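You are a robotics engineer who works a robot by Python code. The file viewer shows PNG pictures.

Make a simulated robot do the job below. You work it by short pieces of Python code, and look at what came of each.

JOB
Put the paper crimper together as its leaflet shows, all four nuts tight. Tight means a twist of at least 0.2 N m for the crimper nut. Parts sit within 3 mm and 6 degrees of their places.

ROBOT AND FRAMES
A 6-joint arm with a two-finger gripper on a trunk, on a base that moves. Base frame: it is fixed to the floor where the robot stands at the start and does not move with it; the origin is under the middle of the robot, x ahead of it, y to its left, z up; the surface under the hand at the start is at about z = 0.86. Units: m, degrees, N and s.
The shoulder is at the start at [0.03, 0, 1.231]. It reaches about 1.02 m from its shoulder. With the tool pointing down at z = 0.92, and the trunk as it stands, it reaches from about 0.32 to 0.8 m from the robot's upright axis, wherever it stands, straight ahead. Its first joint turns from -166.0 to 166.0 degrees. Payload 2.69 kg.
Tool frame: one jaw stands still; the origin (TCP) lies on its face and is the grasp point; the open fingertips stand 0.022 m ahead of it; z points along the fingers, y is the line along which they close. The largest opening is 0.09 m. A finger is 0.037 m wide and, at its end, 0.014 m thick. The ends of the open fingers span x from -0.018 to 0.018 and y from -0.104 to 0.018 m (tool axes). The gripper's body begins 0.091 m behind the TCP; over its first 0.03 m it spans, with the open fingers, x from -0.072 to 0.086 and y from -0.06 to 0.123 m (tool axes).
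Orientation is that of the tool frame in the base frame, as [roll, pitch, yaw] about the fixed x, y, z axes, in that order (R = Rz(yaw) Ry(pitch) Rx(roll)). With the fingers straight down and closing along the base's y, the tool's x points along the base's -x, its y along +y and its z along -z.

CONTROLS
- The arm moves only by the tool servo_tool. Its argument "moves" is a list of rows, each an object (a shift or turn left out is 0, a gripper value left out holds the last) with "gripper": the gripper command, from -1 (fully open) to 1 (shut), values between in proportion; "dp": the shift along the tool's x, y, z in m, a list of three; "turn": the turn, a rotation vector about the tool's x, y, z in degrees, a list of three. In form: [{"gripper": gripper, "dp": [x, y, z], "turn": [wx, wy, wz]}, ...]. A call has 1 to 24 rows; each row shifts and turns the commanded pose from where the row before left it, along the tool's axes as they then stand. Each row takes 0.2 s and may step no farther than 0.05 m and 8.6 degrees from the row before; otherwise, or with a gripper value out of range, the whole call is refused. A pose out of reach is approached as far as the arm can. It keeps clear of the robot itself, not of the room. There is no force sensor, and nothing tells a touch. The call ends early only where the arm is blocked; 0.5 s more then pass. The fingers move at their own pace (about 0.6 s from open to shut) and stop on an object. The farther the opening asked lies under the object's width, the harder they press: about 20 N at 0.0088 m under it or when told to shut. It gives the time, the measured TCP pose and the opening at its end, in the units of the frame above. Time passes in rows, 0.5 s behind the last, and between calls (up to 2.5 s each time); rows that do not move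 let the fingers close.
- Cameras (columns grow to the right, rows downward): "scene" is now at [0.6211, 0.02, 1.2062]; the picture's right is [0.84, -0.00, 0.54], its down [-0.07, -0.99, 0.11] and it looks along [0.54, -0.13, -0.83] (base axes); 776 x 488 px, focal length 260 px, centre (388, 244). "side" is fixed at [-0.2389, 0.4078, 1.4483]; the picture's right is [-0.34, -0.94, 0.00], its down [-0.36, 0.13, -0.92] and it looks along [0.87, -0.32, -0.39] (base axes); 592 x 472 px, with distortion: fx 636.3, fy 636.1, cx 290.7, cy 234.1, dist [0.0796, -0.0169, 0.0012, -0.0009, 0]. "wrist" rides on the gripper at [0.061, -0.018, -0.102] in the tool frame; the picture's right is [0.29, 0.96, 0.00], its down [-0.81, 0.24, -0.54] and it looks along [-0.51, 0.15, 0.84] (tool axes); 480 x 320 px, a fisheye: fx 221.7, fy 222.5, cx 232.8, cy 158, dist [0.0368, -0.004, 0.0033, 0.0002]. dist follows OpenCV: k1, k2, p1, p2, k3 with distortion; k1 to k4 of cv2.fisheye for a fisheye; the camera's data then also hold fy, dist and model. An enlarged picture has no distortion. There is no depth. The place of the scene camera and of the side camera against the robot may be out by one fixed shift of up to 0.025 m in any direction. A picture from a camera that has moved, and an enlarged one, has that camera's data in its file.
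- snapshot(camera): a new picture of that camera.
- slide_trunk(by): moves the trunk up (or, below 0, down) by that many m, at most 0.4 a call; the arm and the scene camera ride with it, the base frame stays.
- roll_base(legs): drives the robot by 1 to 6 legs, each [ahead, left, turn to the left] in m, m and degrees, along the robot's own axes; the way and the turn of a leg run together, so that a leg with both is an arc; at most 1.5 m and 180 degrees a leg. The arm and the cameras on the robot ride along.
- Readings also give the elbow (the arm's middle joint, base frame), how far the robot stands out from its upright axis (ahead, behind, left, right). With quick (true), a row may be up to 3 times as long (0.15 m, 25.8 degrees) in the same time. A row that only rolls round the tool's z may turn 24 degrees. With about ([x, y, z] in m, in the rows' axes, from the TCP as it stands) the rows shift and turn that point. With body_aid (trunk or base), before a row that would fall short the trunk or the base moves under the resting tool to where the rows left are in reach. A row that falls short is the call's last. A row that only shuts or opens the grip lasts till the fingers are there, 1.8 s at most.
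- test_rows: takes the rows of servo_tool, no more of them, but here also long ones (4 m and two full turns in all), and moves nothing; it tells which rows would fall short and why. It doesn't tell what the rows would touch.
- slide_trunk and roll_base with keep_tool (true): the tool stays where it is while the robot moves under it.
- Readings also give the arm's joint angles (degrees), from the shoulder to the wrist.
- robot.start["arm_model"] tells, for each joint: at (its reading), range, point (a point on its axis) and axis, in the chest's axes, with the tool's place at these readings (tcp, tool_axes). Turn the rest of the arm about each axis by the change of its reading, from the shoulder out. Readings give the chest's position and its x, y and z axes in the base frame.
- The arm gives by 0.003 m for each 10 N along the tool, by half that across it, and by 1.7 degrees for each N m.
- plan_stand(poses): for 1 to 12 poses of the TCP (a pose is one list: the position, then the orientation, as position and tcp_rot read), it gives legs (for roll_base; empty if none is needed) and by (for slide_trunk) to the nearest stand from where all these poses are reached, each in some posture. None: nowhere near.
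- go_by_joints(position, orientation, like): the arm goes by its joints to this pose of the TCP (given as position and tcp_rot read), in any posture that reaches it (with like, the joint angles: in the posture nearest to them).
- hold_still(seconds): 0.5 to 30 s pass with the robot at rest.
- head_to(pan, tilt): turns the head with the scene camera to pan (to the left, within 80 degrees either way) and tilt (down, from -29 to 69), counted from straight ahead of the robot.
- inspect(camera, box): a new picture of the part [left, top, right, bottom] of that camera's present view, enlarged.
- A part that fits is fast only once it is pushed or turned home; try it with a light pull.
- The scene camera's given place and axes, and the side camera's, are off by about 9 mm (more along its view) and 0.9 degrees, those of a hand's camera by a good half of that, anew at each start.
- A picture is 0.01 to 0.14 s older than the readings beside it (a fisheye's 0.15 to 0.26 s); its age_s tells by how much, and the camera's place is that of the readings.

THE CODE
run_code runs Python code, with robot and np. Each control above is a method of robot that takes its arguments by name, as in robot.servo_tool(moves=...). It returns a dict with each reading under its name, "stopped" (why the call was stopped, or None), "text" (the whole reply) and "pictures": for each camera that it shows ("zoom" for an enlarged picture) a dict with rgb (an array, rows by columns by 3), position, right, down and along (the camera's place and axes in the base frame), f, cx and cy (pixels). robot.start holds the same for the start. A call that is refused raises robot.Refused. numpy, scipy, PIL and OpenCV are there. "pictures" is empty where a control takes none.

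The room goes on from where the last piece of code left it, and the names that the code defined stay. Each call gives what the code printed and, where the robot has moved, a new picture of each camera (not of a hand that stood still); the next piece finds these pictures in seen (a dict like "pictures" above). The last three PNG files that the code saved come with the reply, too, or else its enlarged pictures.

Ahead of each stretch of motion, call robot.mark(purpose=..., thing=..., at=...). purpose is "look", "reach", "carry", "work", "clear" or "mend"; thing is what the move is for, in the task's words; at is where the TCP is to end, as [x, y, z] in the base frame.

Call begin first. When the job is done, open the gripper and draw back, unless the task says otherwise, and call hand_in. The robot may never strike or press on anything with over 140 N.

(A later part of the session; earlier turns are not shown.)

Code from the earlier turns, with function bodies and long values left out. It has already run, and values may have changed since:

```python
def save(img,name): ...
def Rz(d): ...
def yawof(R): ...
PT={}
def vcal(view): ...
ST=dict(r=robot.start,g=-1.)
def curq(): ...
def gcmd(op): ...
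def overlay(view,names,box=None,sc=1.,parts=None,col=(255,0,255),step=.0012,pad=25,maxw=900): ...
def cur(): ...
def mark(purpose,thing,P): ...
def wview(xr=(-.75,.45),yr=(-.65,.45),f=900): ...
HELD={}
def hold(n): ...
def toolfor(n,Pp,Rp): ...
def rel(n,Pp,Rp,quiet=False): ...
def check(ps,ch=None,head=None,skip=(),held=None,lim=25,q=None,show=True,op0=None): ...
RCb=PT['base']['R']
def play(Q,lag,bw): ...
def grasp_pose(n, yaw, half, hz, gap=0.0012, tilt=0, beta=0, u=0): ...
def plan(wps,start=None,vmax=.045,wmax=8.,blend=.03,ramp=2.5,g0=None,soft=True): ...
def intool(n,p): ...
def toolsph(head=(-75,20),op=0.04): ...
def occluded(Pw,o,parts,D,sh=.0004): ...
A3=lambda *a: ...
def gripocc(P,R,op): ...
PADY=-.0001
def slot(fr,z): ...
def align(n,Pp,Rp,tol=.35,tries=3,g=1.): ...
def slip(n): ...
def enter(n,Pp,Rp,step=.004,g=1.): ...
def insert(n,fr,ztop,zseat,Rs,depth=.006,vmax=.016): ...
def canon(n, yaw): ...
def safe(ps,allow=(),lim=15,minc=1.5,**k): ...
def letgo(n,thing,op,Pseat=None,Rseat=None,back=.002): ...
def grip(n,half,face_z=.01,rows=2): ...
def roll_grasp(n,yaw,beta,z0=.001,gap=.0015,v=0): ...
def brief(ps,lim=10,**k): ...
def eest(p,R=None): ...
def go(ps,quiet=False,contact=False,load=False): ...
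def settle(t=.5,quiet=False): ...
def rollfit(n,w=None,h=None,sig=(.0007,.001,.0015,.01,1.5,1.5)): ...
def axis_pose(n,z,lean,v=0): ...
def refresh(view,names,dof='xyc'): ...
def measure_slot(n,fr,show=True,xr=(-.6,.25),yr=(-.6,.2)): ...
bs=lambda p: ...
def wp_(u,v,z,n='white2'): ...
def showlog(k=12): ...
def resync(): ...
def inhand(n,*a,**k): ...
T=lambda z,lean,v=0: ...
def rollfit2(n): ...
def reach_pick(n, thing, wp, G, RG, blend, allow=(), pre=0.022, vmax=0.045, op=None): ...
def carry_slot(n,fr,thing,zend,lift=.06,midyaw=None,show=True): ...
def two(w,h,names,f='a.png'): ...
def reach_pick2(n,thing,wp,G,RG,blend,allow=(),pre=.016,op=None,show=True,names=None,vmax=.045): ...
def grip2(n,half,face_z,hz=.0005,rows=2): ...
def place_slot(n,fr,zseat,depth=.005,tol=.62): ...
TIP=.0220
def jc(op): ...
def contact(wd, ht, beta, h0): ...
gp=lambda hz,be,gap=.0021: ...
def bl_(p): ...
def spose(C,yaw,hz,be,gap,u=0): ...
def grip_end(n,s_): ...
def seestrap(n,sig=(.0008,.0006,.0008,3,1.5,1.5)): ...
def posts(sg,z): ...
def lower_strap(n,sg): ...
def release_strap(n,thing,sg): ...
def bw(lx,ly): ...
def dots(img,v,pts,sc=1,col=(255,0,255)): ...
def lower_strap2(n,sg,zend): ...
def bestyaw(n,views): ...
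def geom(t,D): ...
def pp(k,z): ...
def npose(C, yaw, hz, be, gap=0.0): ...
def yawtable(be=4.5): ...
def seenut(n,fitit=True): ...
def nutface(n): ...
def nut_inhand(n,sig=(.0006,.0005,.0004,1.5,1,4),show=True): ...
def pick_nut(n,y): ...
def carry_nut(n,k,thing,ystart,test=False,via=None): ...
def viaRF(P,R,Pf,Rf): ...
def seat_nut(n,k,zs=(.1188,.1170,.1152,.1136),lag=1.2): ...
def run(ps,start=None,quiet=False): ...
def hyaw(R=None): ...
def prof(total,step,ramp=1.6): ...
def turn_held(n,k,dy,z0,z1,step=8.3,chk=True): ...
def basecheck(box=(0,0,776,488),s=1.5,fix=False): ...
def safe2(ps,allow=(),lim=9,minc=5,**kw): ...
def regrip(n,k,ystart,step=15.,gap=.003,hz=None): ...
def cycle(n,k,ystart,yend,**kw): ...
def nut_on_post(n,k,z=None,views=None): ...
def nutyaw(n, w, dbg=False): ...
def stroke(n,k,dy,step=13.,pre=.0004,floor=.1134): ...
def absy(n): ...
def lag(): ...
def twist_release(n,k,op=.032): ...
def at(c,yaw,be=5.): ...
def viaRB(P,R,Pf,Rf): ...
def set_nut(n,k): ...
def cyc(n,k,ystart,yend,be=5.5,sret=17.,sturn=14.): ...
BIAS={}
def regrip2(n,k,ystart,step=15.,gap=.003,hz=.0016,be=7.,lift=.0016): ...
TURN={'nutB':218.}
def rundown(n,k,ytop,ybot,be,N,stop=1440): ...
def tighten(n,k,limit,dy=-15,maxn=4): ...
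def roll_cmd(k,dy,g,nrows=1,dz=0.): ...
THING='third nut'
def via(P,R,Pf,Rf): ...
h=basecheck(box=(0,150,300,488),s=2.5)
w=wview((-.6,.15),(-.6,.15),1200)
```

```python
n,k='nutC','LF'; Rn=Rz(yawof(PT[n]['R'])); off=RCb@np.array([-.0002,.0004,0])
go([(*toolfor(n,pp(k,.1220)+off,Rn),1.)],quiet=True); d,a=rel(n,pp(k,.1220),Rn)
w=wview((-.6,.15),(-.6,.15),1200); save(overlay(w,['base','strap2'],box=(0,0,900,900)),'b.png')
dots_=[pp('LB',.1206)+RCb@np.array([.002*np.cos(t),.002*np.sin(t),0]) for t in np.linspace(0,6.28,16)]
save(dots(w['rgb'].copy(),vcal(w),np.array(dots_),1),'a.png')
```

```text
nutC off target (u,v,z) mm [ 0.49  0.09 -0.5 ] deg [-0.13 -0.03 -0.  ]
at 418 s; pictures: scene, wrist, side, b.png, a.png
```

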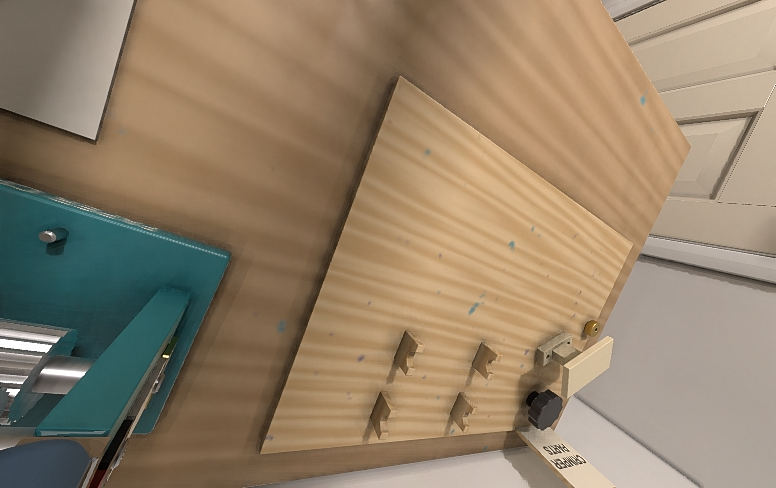

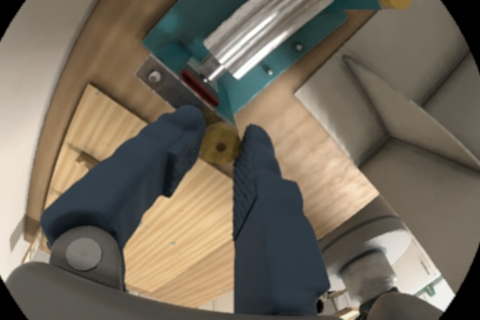

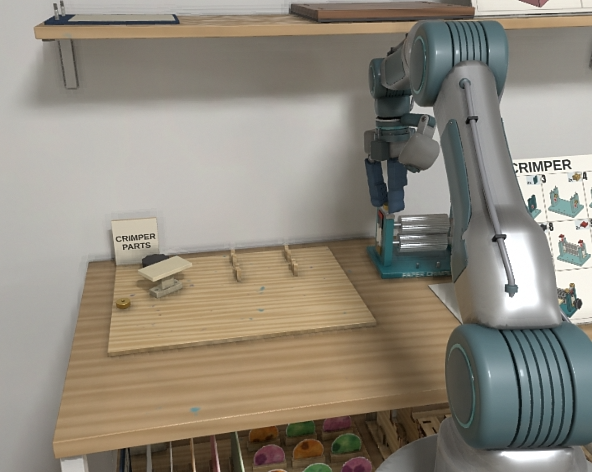

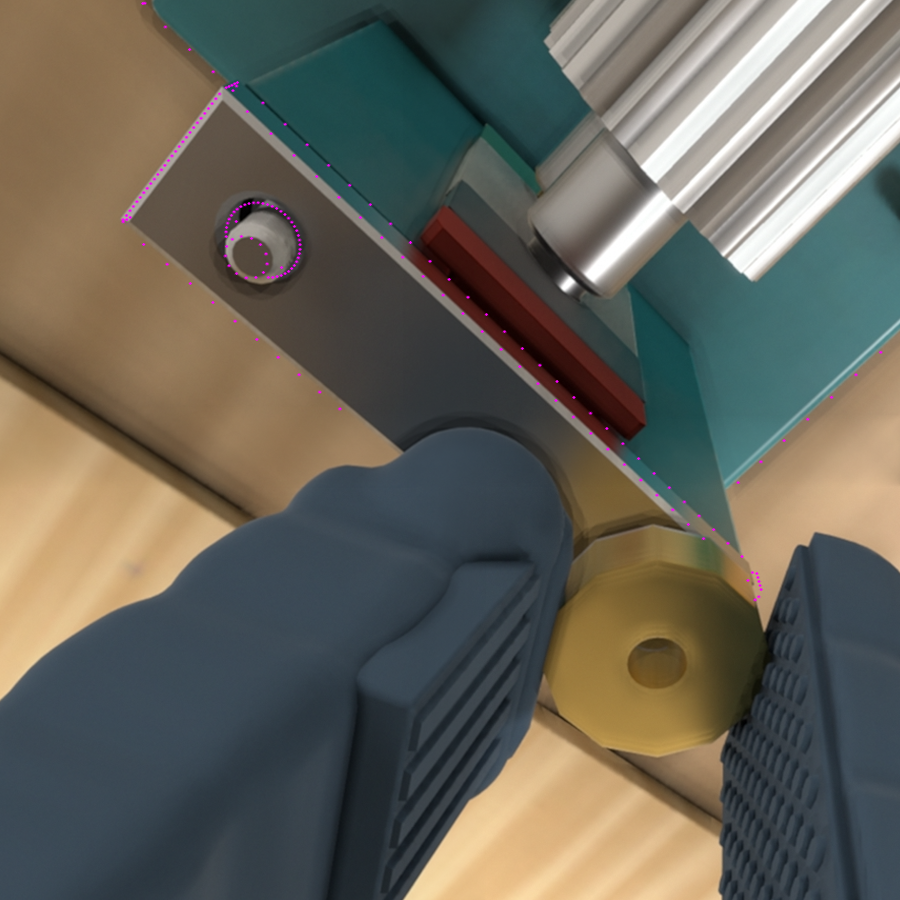

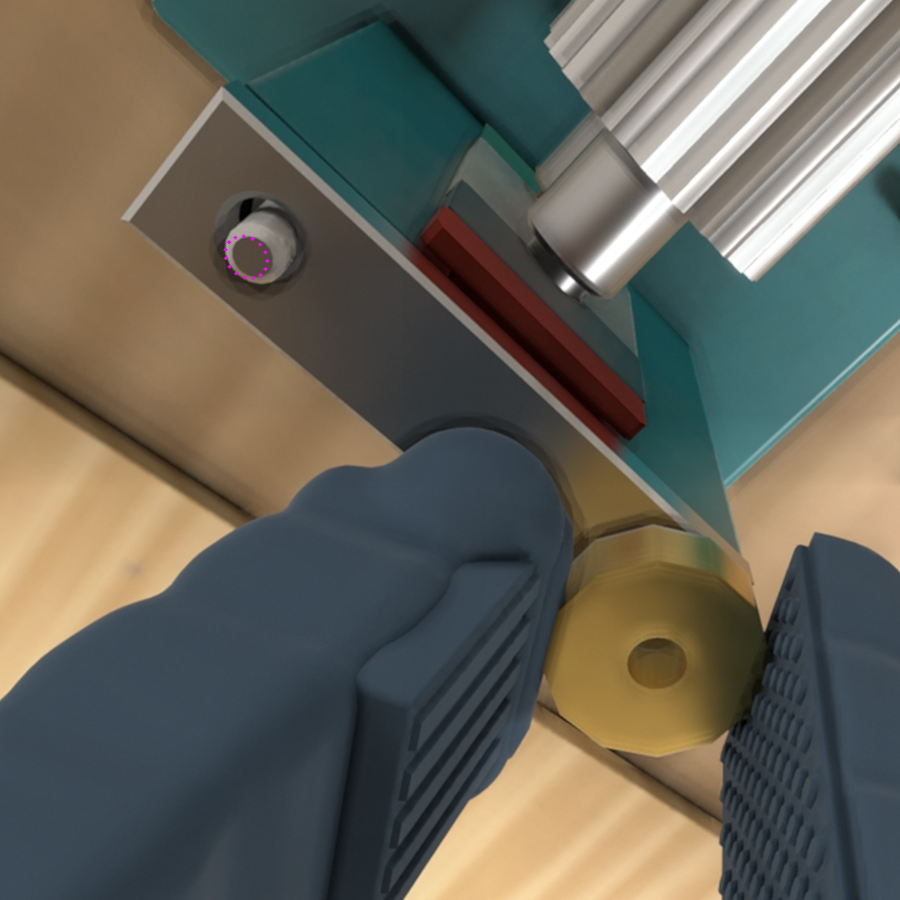

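```python
ok=set_nut(n,k); print(ok, ST['r']['opening'])
a,q=nut_on_post(n,k,.1177); print(a,q,bs(PT[n]['P'])); 
o=HELD[n][0].copy(); hold(n); print((HELD[n][0]-o)*1000)
w,h=seenut(n); two(w,h,[n])
```

```text
nutC off target (u,v,z) mm [0.09 0.27 0.25] deg [ 0.27  0.08 -0.06]
True 0.0232
-9.574768455227439 14.573591754264669 [-29.11  79.65 117.14]
[0.4007 0.3731 0.854 ]
at 419 s; pictures: scene, wrist, side, a.png
```

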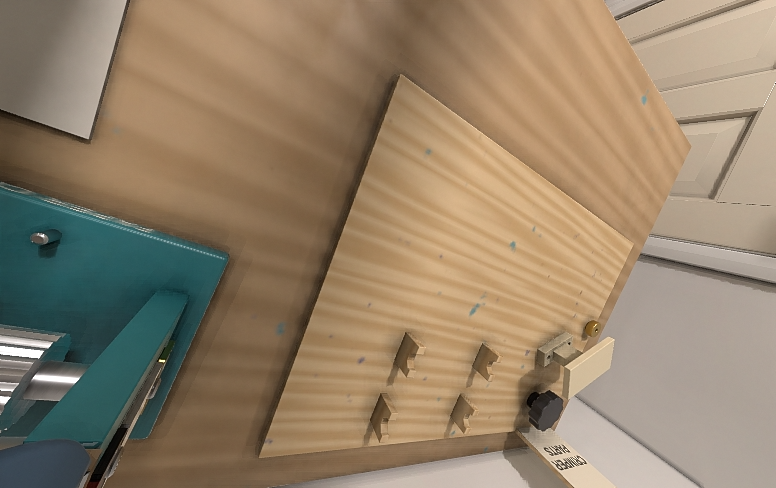

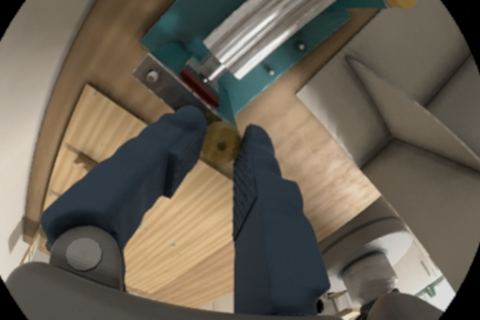

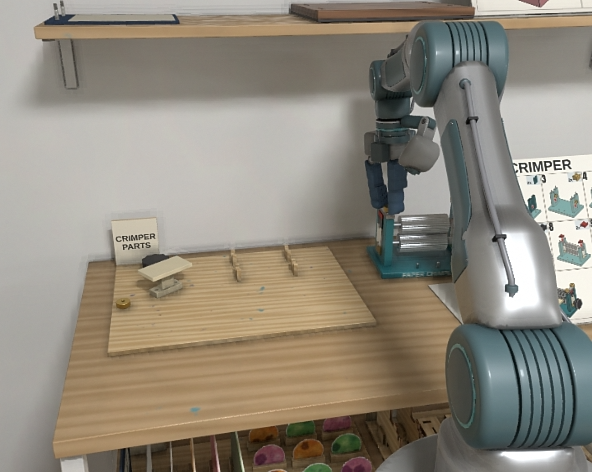

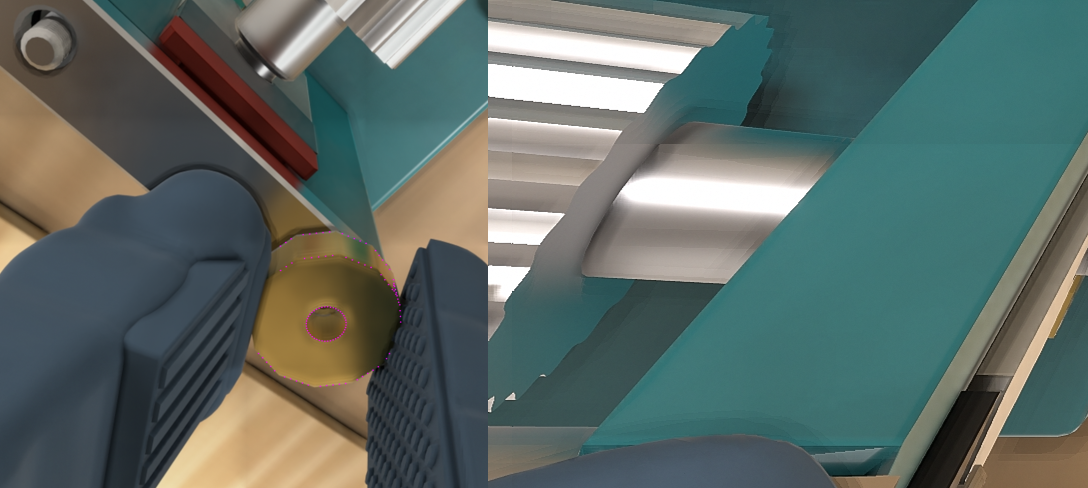

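```python
y0=hyaw(); print(y0); dy=-174-y0
r=stroke(n,k,dy,step=11.,pre=.0012); TURN[n]=-dy
two(ST['w'],seenut(n)[1],[n]); print(r['joint angles'])
```

```text
107.08811105046222
t 425.4 hand yaw -174.0 nut [-28.6   79.56 116.46] sank 0.68 open 0.0227 slip 0.8 (q 14; all would be 11.1) roll lag -0.08 tip z 118.59
[15.8, 38.5, 0.0, 71.4, -5.8, 67.7, 160.3]
at 425 s; pictures: scene, wrist, side, a.png
```

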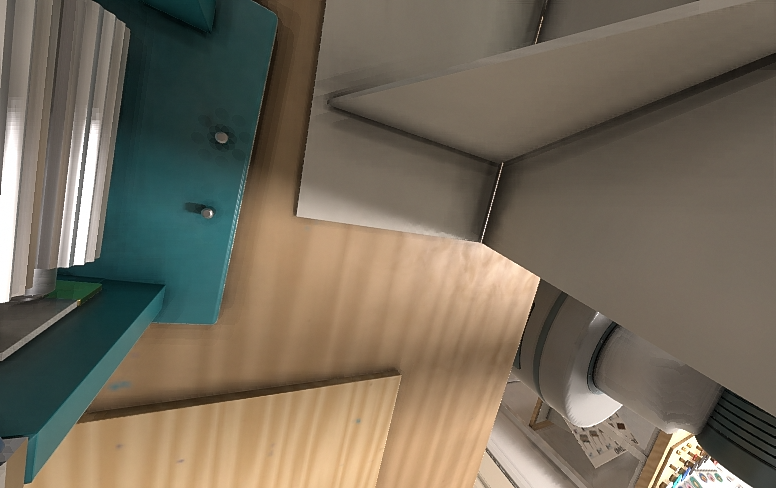

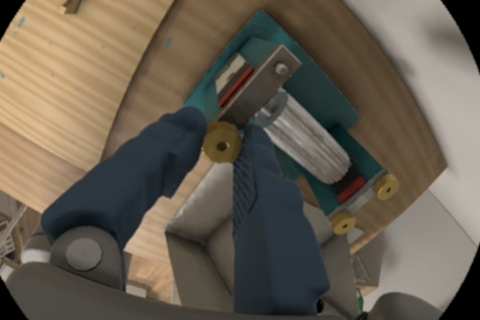

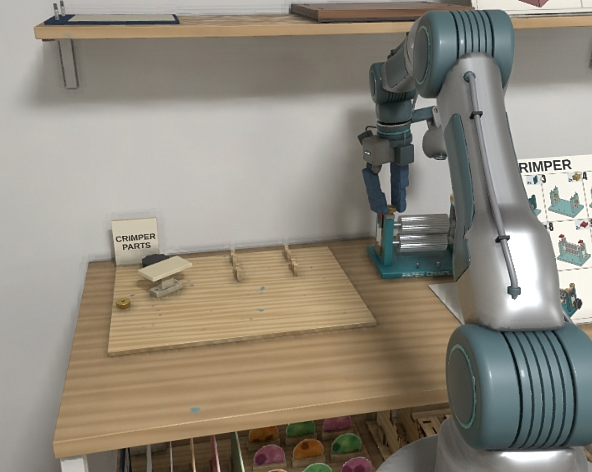

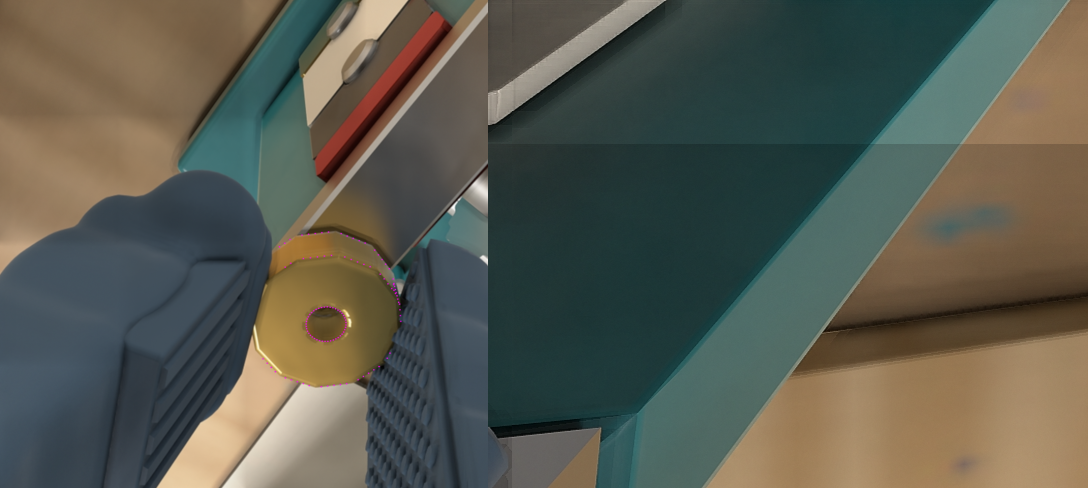

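```python
BIAS[k]=np.array([0,0,.0004])
print(rundown(n,k,116,-178,5.5,2)); two(ST['w'],seenut(n)[1],[n]); print(ST['r']['joint angles'])
```

```text
t 430.4 yaw 87.7 open 0.0238 err [-0.1 -0.3  0.9] [ 0.6 -0.1  0.4] tip z 116.38 nut z 116.34 turned 0.2 rel 0.1
t 434.8 hand yaw -178.1 nut [-28.66  79.56 115.76] sank 0.58 open 0.0232 slip -5.7 (q 14; all would be -4.3) roll lag -0.17 tip z 115.11
   total 547 deg; expected z 115.98
t 440.3 yaw 116.3 open 0.0248 err [ 0.1  0.3 -0.6] [ 0.2 -0.3 -0.3] tip z 115.45 nut z 115.62 turned 0.0 rel 0.1
t 445.3 hand yaw -177.8 nut [-28.68  79.57 114.91] sank 0.71 open 0.0248 slip 0.4 (q 14; all would be -5.7) roll lag 0.12 tip z 114.39
   total 841 deg; expected z 115.16
True
[16.1, 39.4, 0.0, 70.5, -5.2, 68.6, 163.5]
at 445 s; pictures: scene, wrist, side, a.png
```

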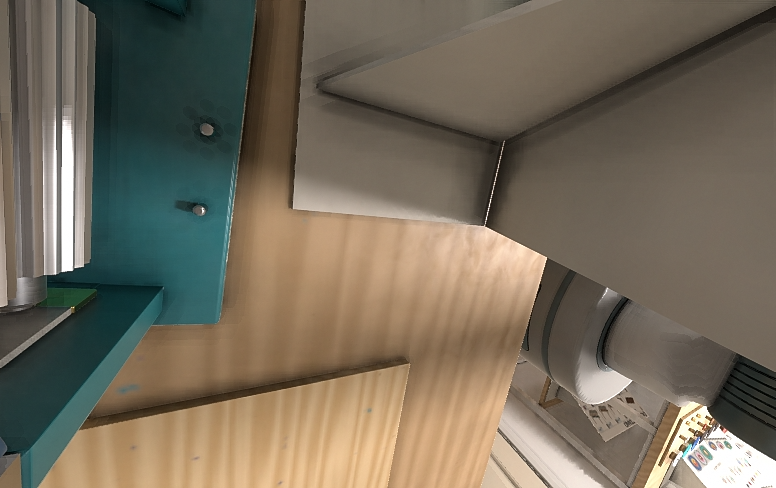

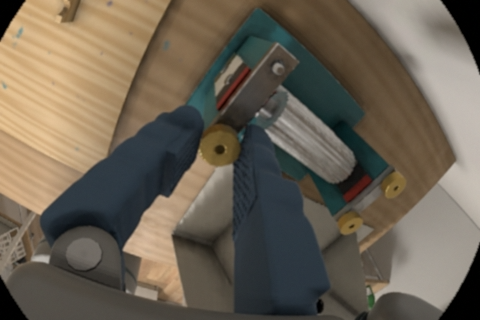

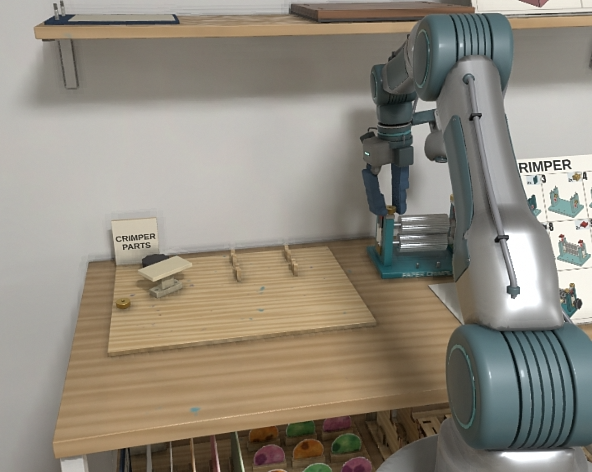

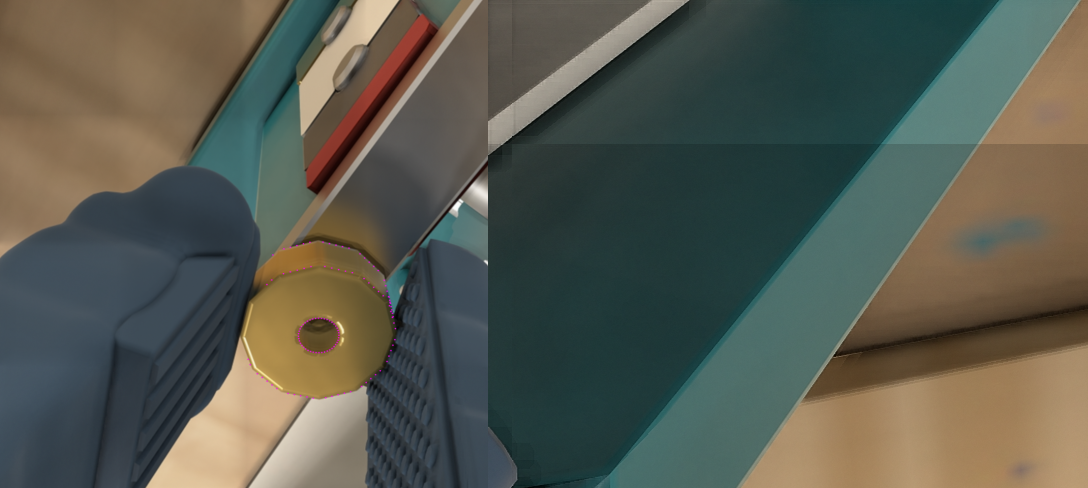

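```python
print(rundown(n,k,116,-178,5.5,1)); two(ST['w'],seenut(n)[1],[n])
r=regrip2(n,k,102,step=17.,hz=.0018,be=5.5,lift=.0012)
print(TURN[n])
```

```text
t 450.7 yaw 92.5 open 0.0248 err [ 0.7 -0.2 -0.1] [ 0.1 -0.4 -0. ] tip z 115.77 nut z 114.78 turned -1.4 rel -1.2
t 455.3 hand yaw -177.9 nut [-28.67  79.58 114.06] sank 0.72 open 0.0248 slip 1.3 (q 13; all would be 0.5) roll lag 0.05 tip z 114.81
   total 1112 deg; expected z 114.41
True
t 460.5 yaw 91.8 open 0.0247 err [ 1.1 -0.7 -1. ] [ 0.2 -0.5 -0. ] tip z 115.83 nut z 113.97 turned -1.1 rel -0.7
1111.602460598013
at 461 s; pictures: scene, wrist, side, a.png
```

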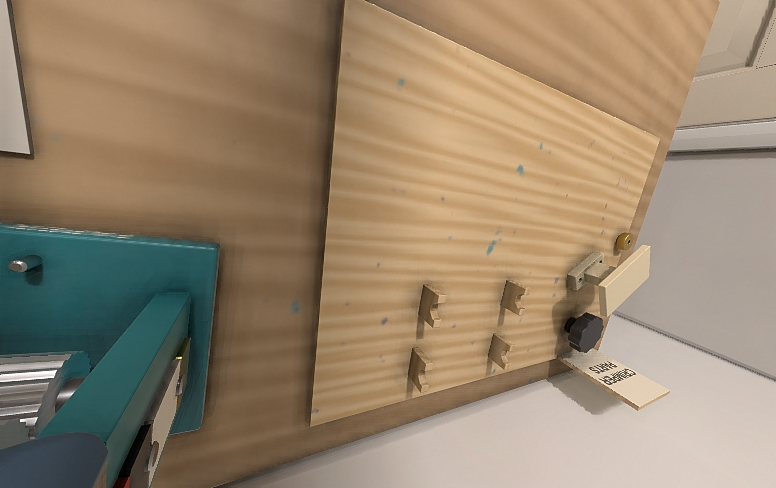

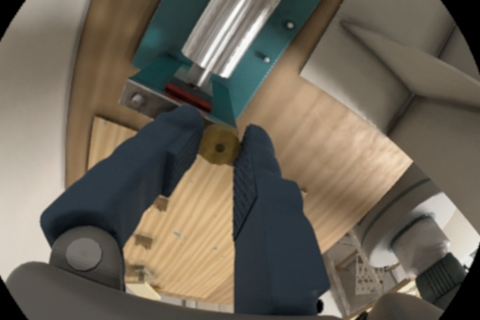

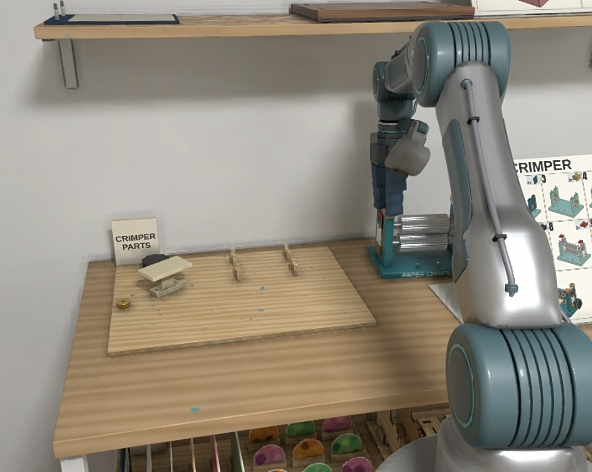

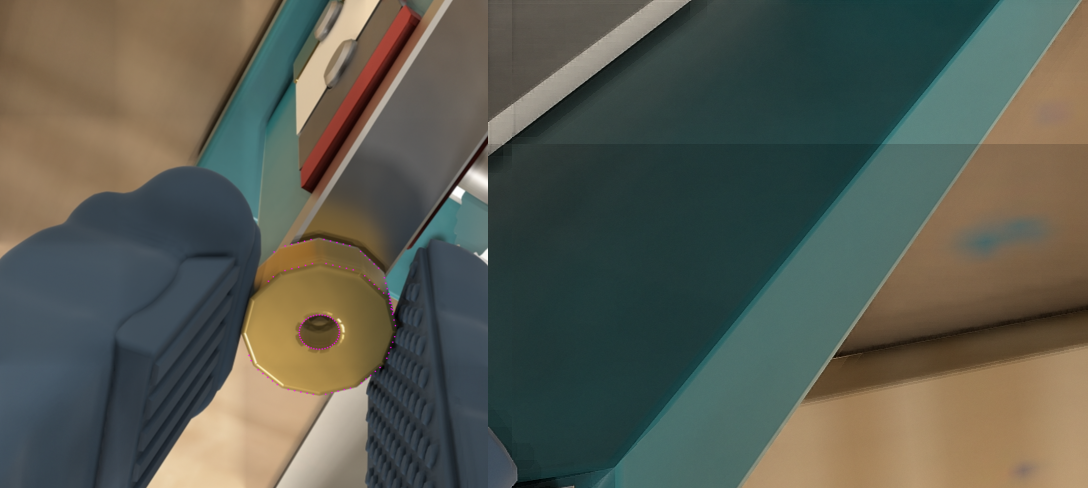

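```python
r=stroke(n,k,-268,step=13.); TURN[n]+=268; two(ST['w'],seenut(n)[1],[n]); print(TURN[n])
```

```text
t 465.3 hand yaw -176.6 nut [-28.65  79.57 113.49] sank 0.48 open 0.0247 slip 1.2 (q 12; all would be -2.0) roll lag -0.51 tip z 115.01
1379.602460598013
at 465 s; pictures: scene, wrist, side, a.png
```

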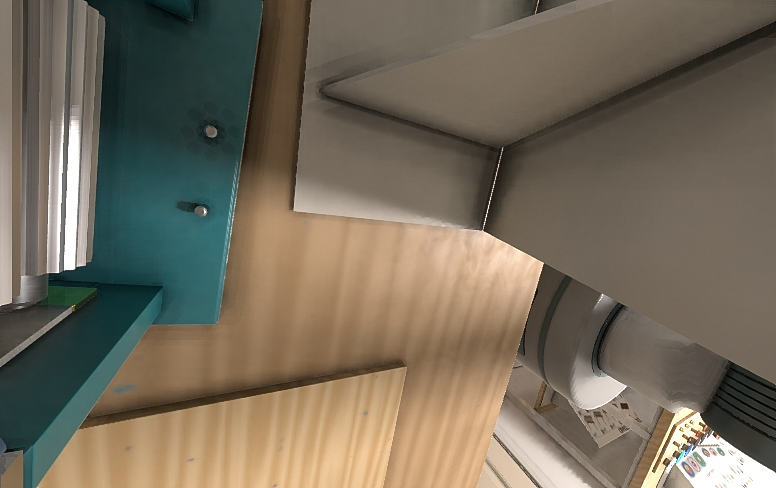

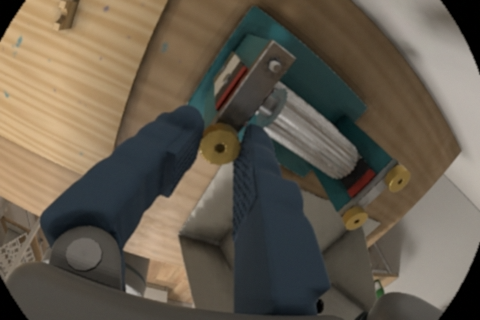

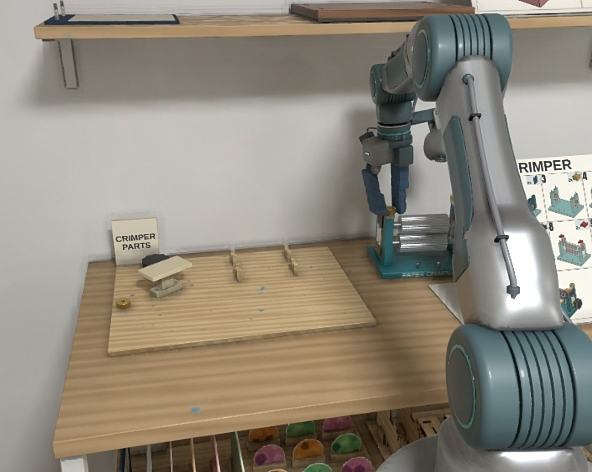

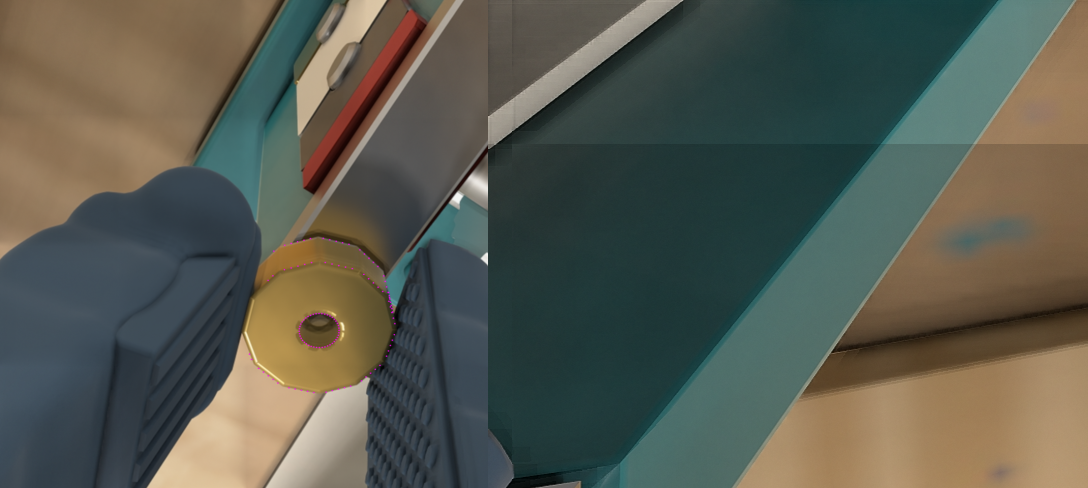

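```python
r=regrip2(n,k,100,step=17.,hz=.0018,be=5.5,lift=.0012)
r=stroke(n,k,-75,step=12.); TURN[n]+=75
t=tighten(n,k,-170,maxn=6); print(t); two(ST['w'],seenut(n)[1],[n])
```

```text
t 470.5 yaw 93.8 open 0.0246 err [ 0.5  0.2 -1. ] [0.  0.1 0.3] tip z 115.54 nut z 113.23 turned -0.2 rel 0.0
t 472.5 hand yaw 18.6 nut [-29.    79.91 113.12] sank 0.11 open 0.0243 slip 4.3 (q 9; all would be -15.0) roll lag -0.32 tip z 115.16
t 473.5 hand yaw 3.7 nut [-29.02  80.06 113.68] sank -0.56 open 0.0232 slip -11.0 (q 11; all would be -15.0) roll lag -0.01 tip z 114.55
   nut turned -4.2 of 15
True
at 473 s; pictures: scene, wrist, side, a.png
```

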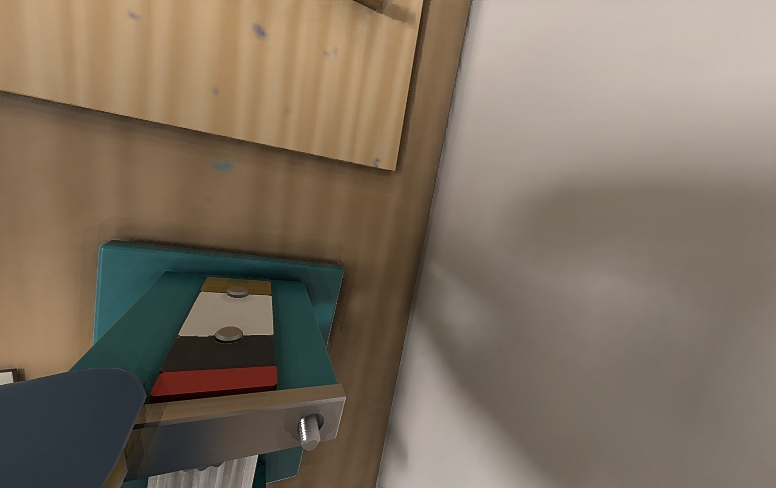

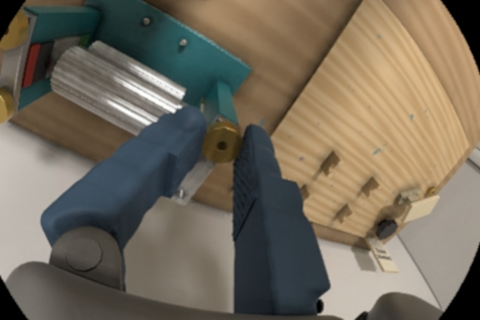

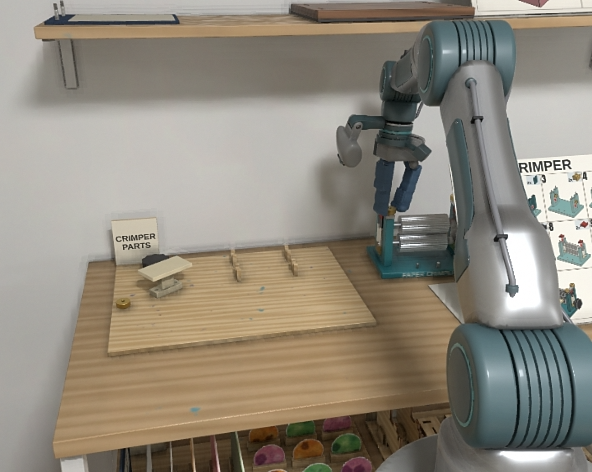

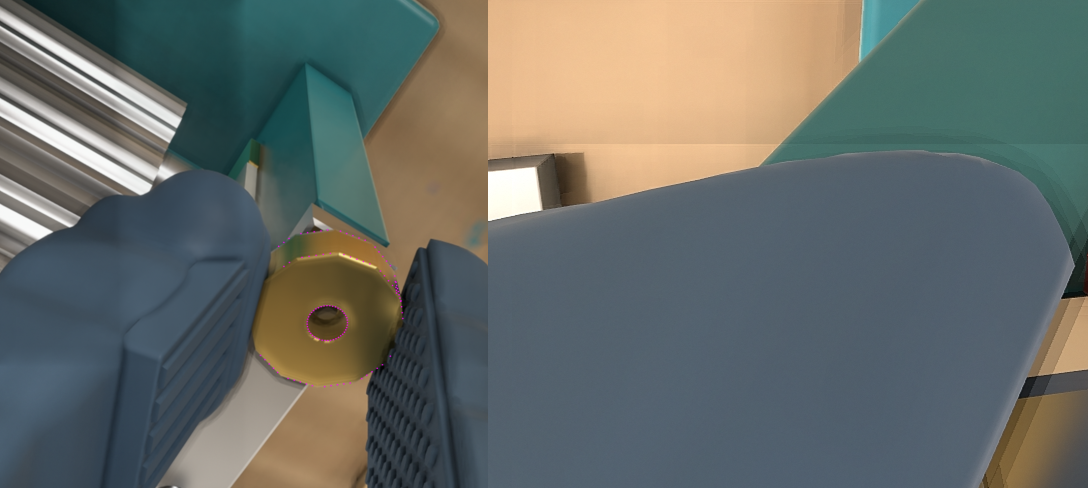

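```python
a0=absy(n); r=stroke(n,k,-10,step=6.); print('abs yaw',a0,absy(n),'turned',(a0-absy(n)+5)%30-5); two(ST['w'],seenut(n)[1],[n])
```

```text
t 474.3 hand yaw -6.0 nut [-29.07  80.09 113.73] sank -0.05 open 0.0229 slip -0.1 (q 11; all would be 10.0) roll lag 0.13 tip z 114.44
abs yaw 27.045136239053512 17.2978718849716 turned 9.747264354081913
at 474 s; pictures: scene, wrist, side, a.png
```

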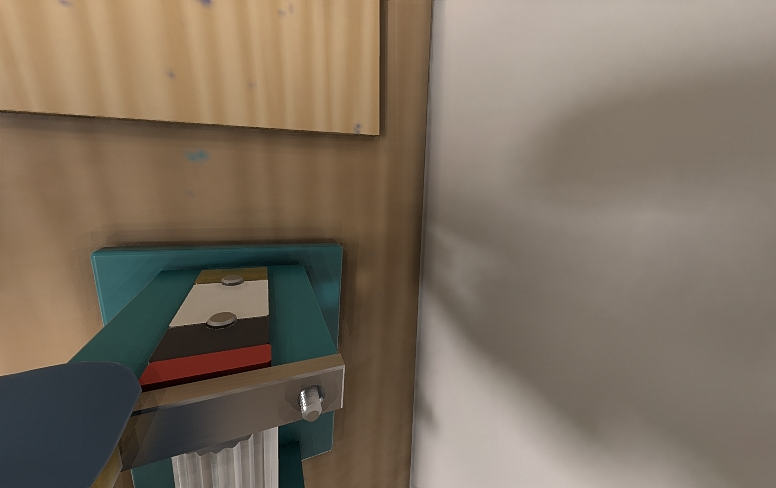

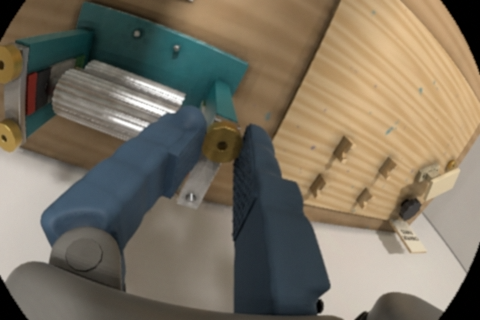

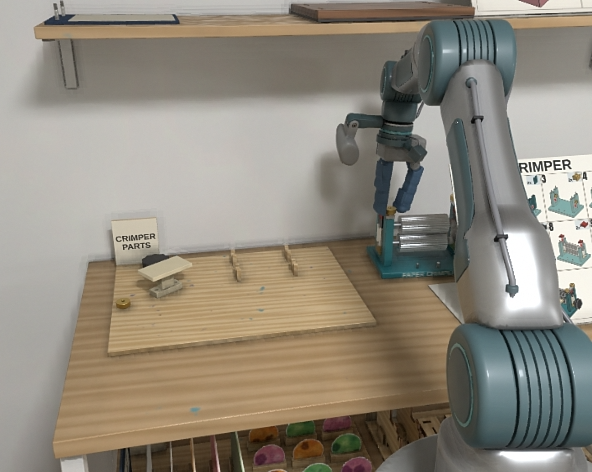

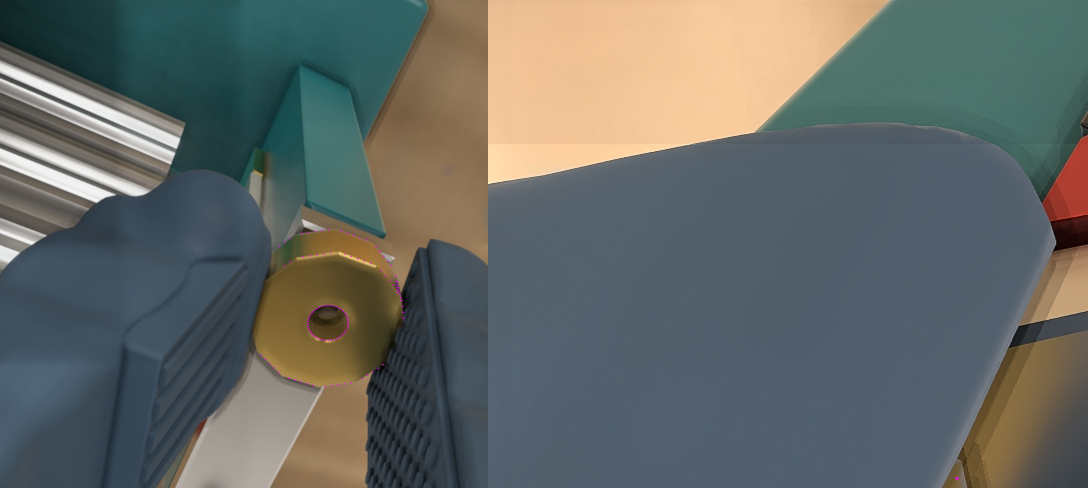

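```python
def tighten2(n,k,limit,dy=-12,maxn=6):
    for i in range(maxn):
        if hyaw()+dy<limit: return False
        a0=absy(n); r=stroke(n,k,dy,step=8.)
        if r is None or r['stopped']: return False
        t=(a0-absy(n)+3)%30-3; print('   nut turned %.1f of %d'%(t,-dy))
        if t<3.5: return True
    return False
print(tighten2(n,k,-170)); two(ST['w'],seenut(n)[1],[n])
```

```text
t 475.3 hand yaw -17.8 nut [-29.04  80.15 113.65] sank 0.08 open 0.0229 slip 0.3 (q 14; all would be 12.0) roll lag -0.02 tip z 114.37
   nut turned 11.6 of 12
t 476.1 hand yaw -29.3 nut [-29.01  80.17 113.73] sank -0.08 open 0.0229 slip 0.7 (q 15; all would be 12.0) roll lag 0.39 tip z 114.25
   nut turned 10.7 of 12
t 477.0 hand yaw -40.8 nut [-28.96  80.16 113.6 ] sank 0.13 open 0.0229 slip 0.5 (q 14; all would be 12.0) roll lag 0.33 tip z 114.32
   nut turned 11.0 of 12
t 478.0 hand yaw -52.3 nut [-28.9   80.23 113.7 ] sank -0.10 open 0.0229 slip 0.2 (q 16; all would be 12.0) roll lag 0.32 tip z 114.28
   nut turned 11.4 of 12
t 478.8 hand yaw -63.9 nut [-28.8   80.25 113.66] sank 0.04 open 0.0229 slip 0.6 (q 15; all would be 12.0) roll lag 0.36 tip z 114.27
   nut turned 10.9 of 12
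t 479.7 hand yaw -75.5 nut [-28.7   80.28 113.54] sank 0.12 open 0.0239 slip 5.6 (q 15; all would be 12.0) roll lag 0.30 tip z 114.26
   nut turned 6.0 of 12
False
at 480 s; pictures: scene, wrist, side, a.png
```

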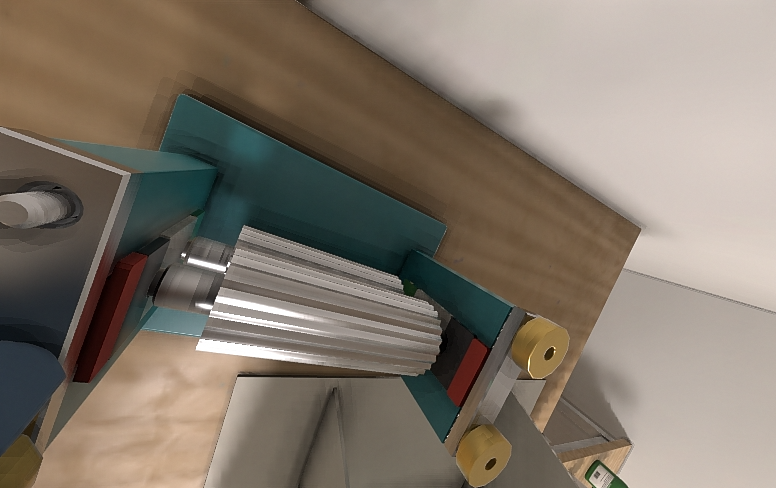

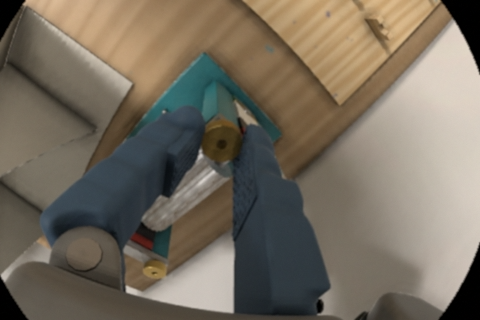

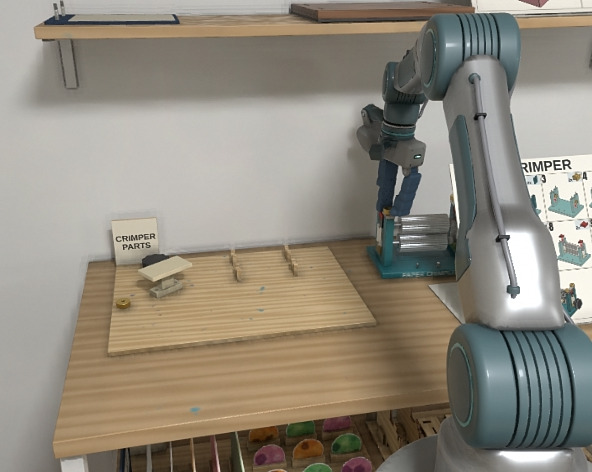

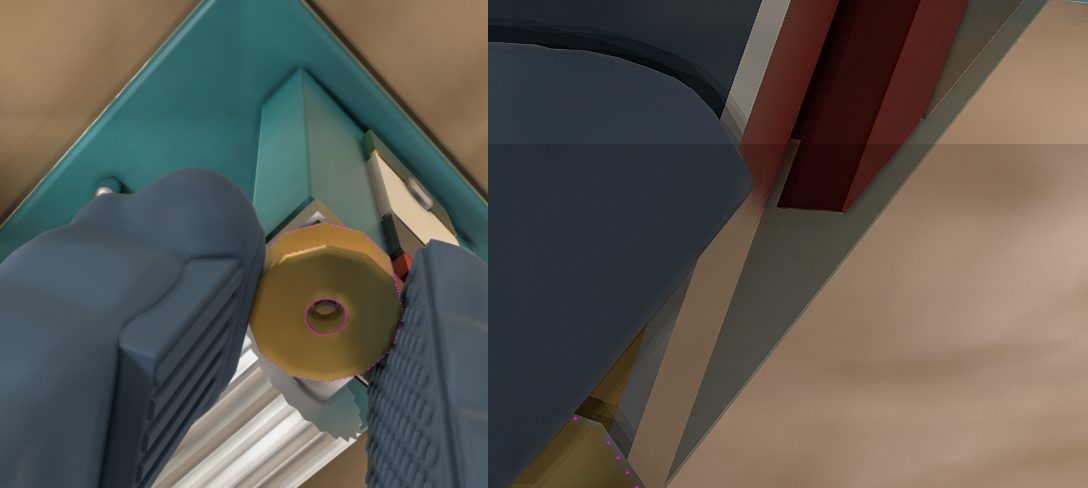

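```python
print(tighten2(n,k,-170,maxn=3)); two(ST['w'],seenut(n)[1],[n])
```

```text
t 480.7 hand yaw -87.0 nut [-28.67  80.26 113.1 ] sank 0.44 open 0.0248 slip 10.2 (q 17; all would be 12.0) roll lag 0.33 tip z 114.21
   nut turned 1.4 of 12
True
at 481 s; pictures: scene, wrist, side, a.png
```

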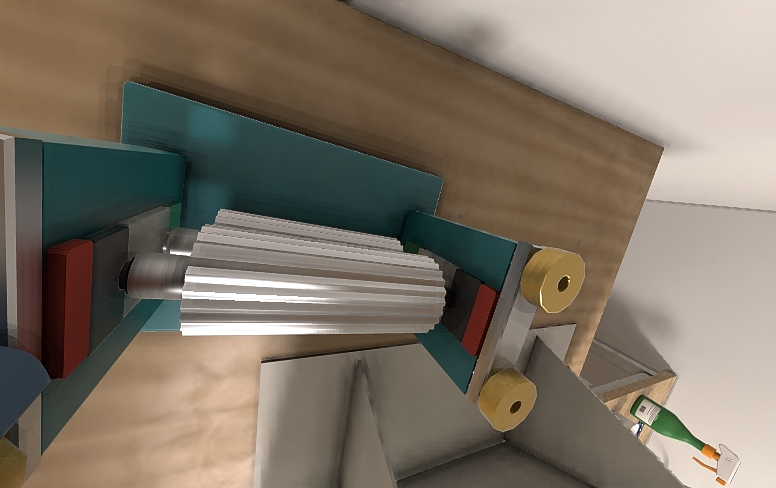

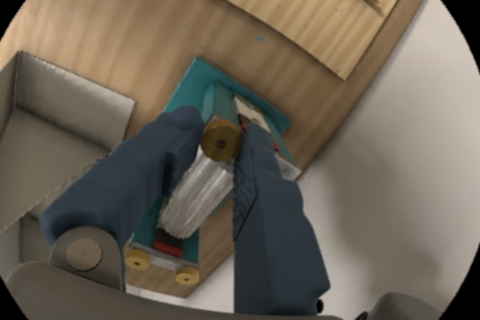

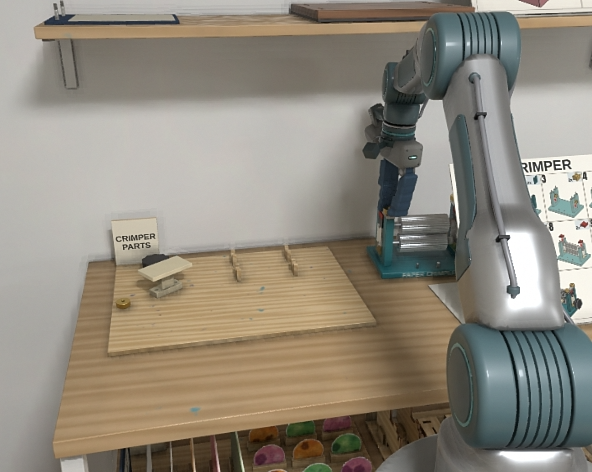

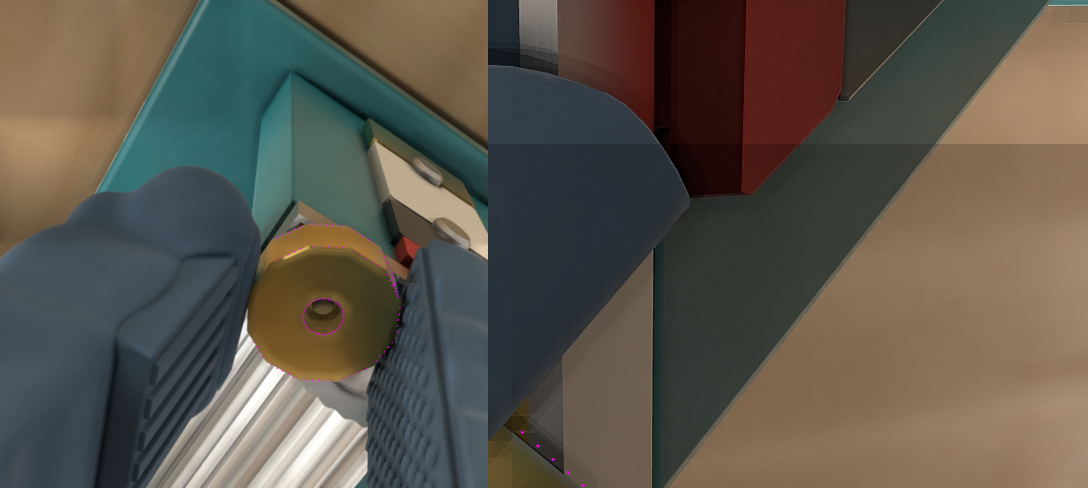

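```python
a0=absy(n); mark('work',THING,cur()[0])
r=roll_cmd(k,-14,1.,nrows=3,dz=.0004); print('lag',lag(),'open',r['opening'],'hand',hyaw())
nut_on_post(n,k,.1134); print('nut turned',(a0-absy(n)+5)%30-5,'rel',(yawof(PT[n]['R'])-hyaw()+15)%30-15,'tip',bs(cur()[0]+cur()[1]@[0,PADY,TIP]))
tq=twist_release(n,k)
w,h=seenut(n); two(w,h,[n])
```

```text
lag -0.3316665241413305 open 0.0241 hand -101.69743166409584
nut turned 2.588731371064071 rel -6.623590546236201 tip [-15.2   77.55 114.2 ]
lag -0.33 -> -0.48: twist about 0.09 N m; j7 83.2 -> 83.4; moved [ 1.23 -0.07 -0.15] open 0.032
at 482 s; pictures: scene, wrist, side, a.png
```

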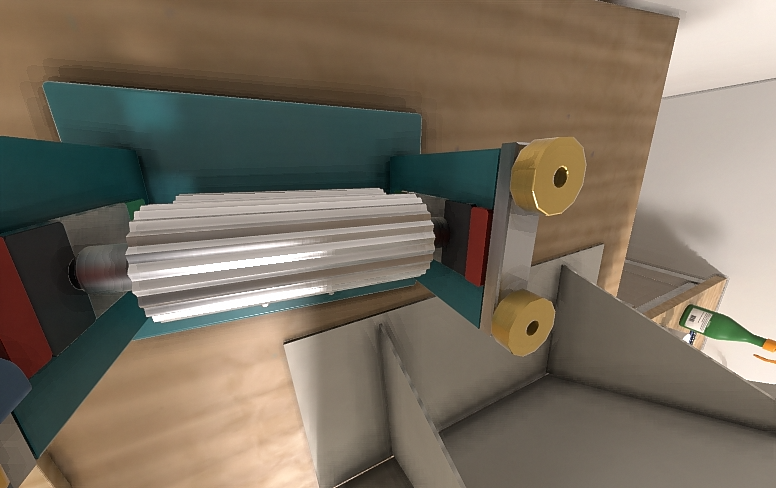

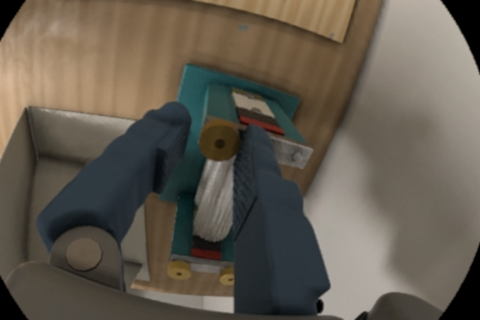

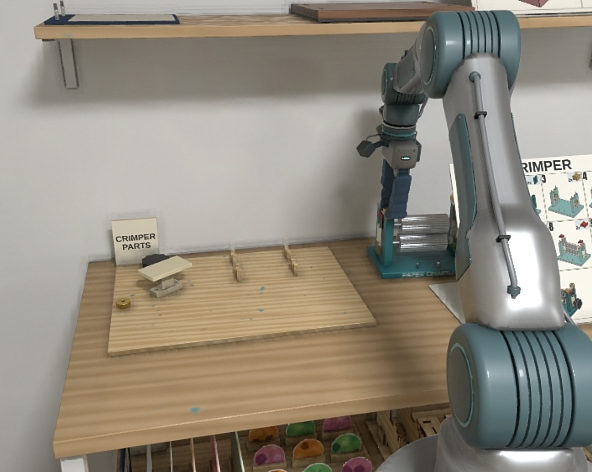

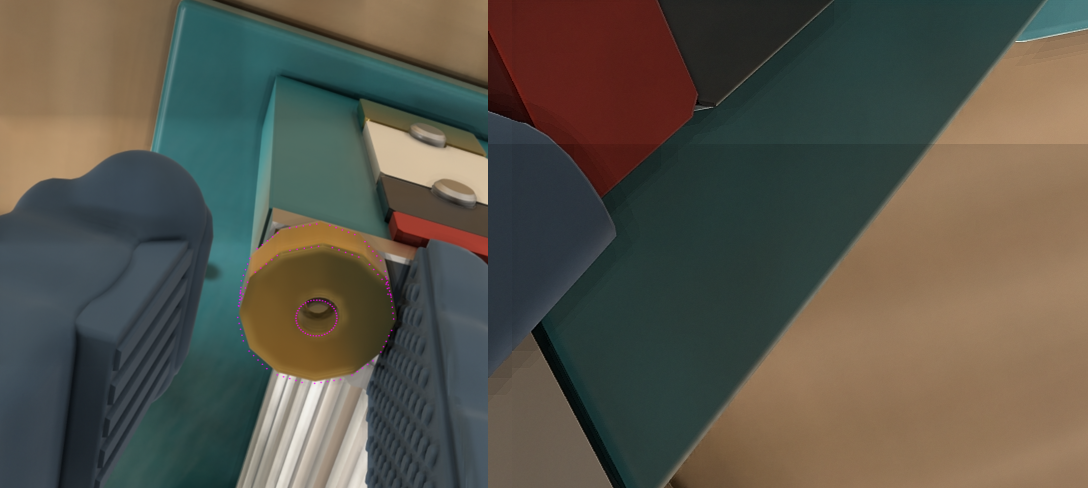

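```python
PT[n]['P']=pp(k,.1134); print(yawof(PT[n]['R'])%30)
r=regrip2(n,k,11,step=17.,hz=-.0006,be=5.5,lift=.0028)
a0=absy(n); mark('work',THING,cur()[0])
r=roll_cmd(k,-9,1.,nrows=2); print('lag',lag(),'open',r['opening'],'hand',hyaw())
nut_on_post(n,k,.1134); print('nut turned',(a0-absy(n)+5)%30-5,'rel',(yawof(PT[n]['R'])-hyaw()+15)%30-15,'tip',bs(cur()[0]+cur()[1]@[0,PADY,TIP]))
w,h=seenut(n); two(w,h,[n])
```

```text
11.678977789667954
t 485.9 yaw 11.8 open 0.0243 err [ 0.9 -0.8 -2.1] [ 0.7 -0.  -0. ] tip z 112.79 nut z 113.26 turned 3.4 rel 3.3
lag 0.05733882319234388 open 0.0248 hand 2.783021746778977
nut turned 3.9695753630084454 rel 8.337008070279836 tip [-32.6   93.19 113.25]
at 487 s; pictures: scene, wrist, side, a.png
```

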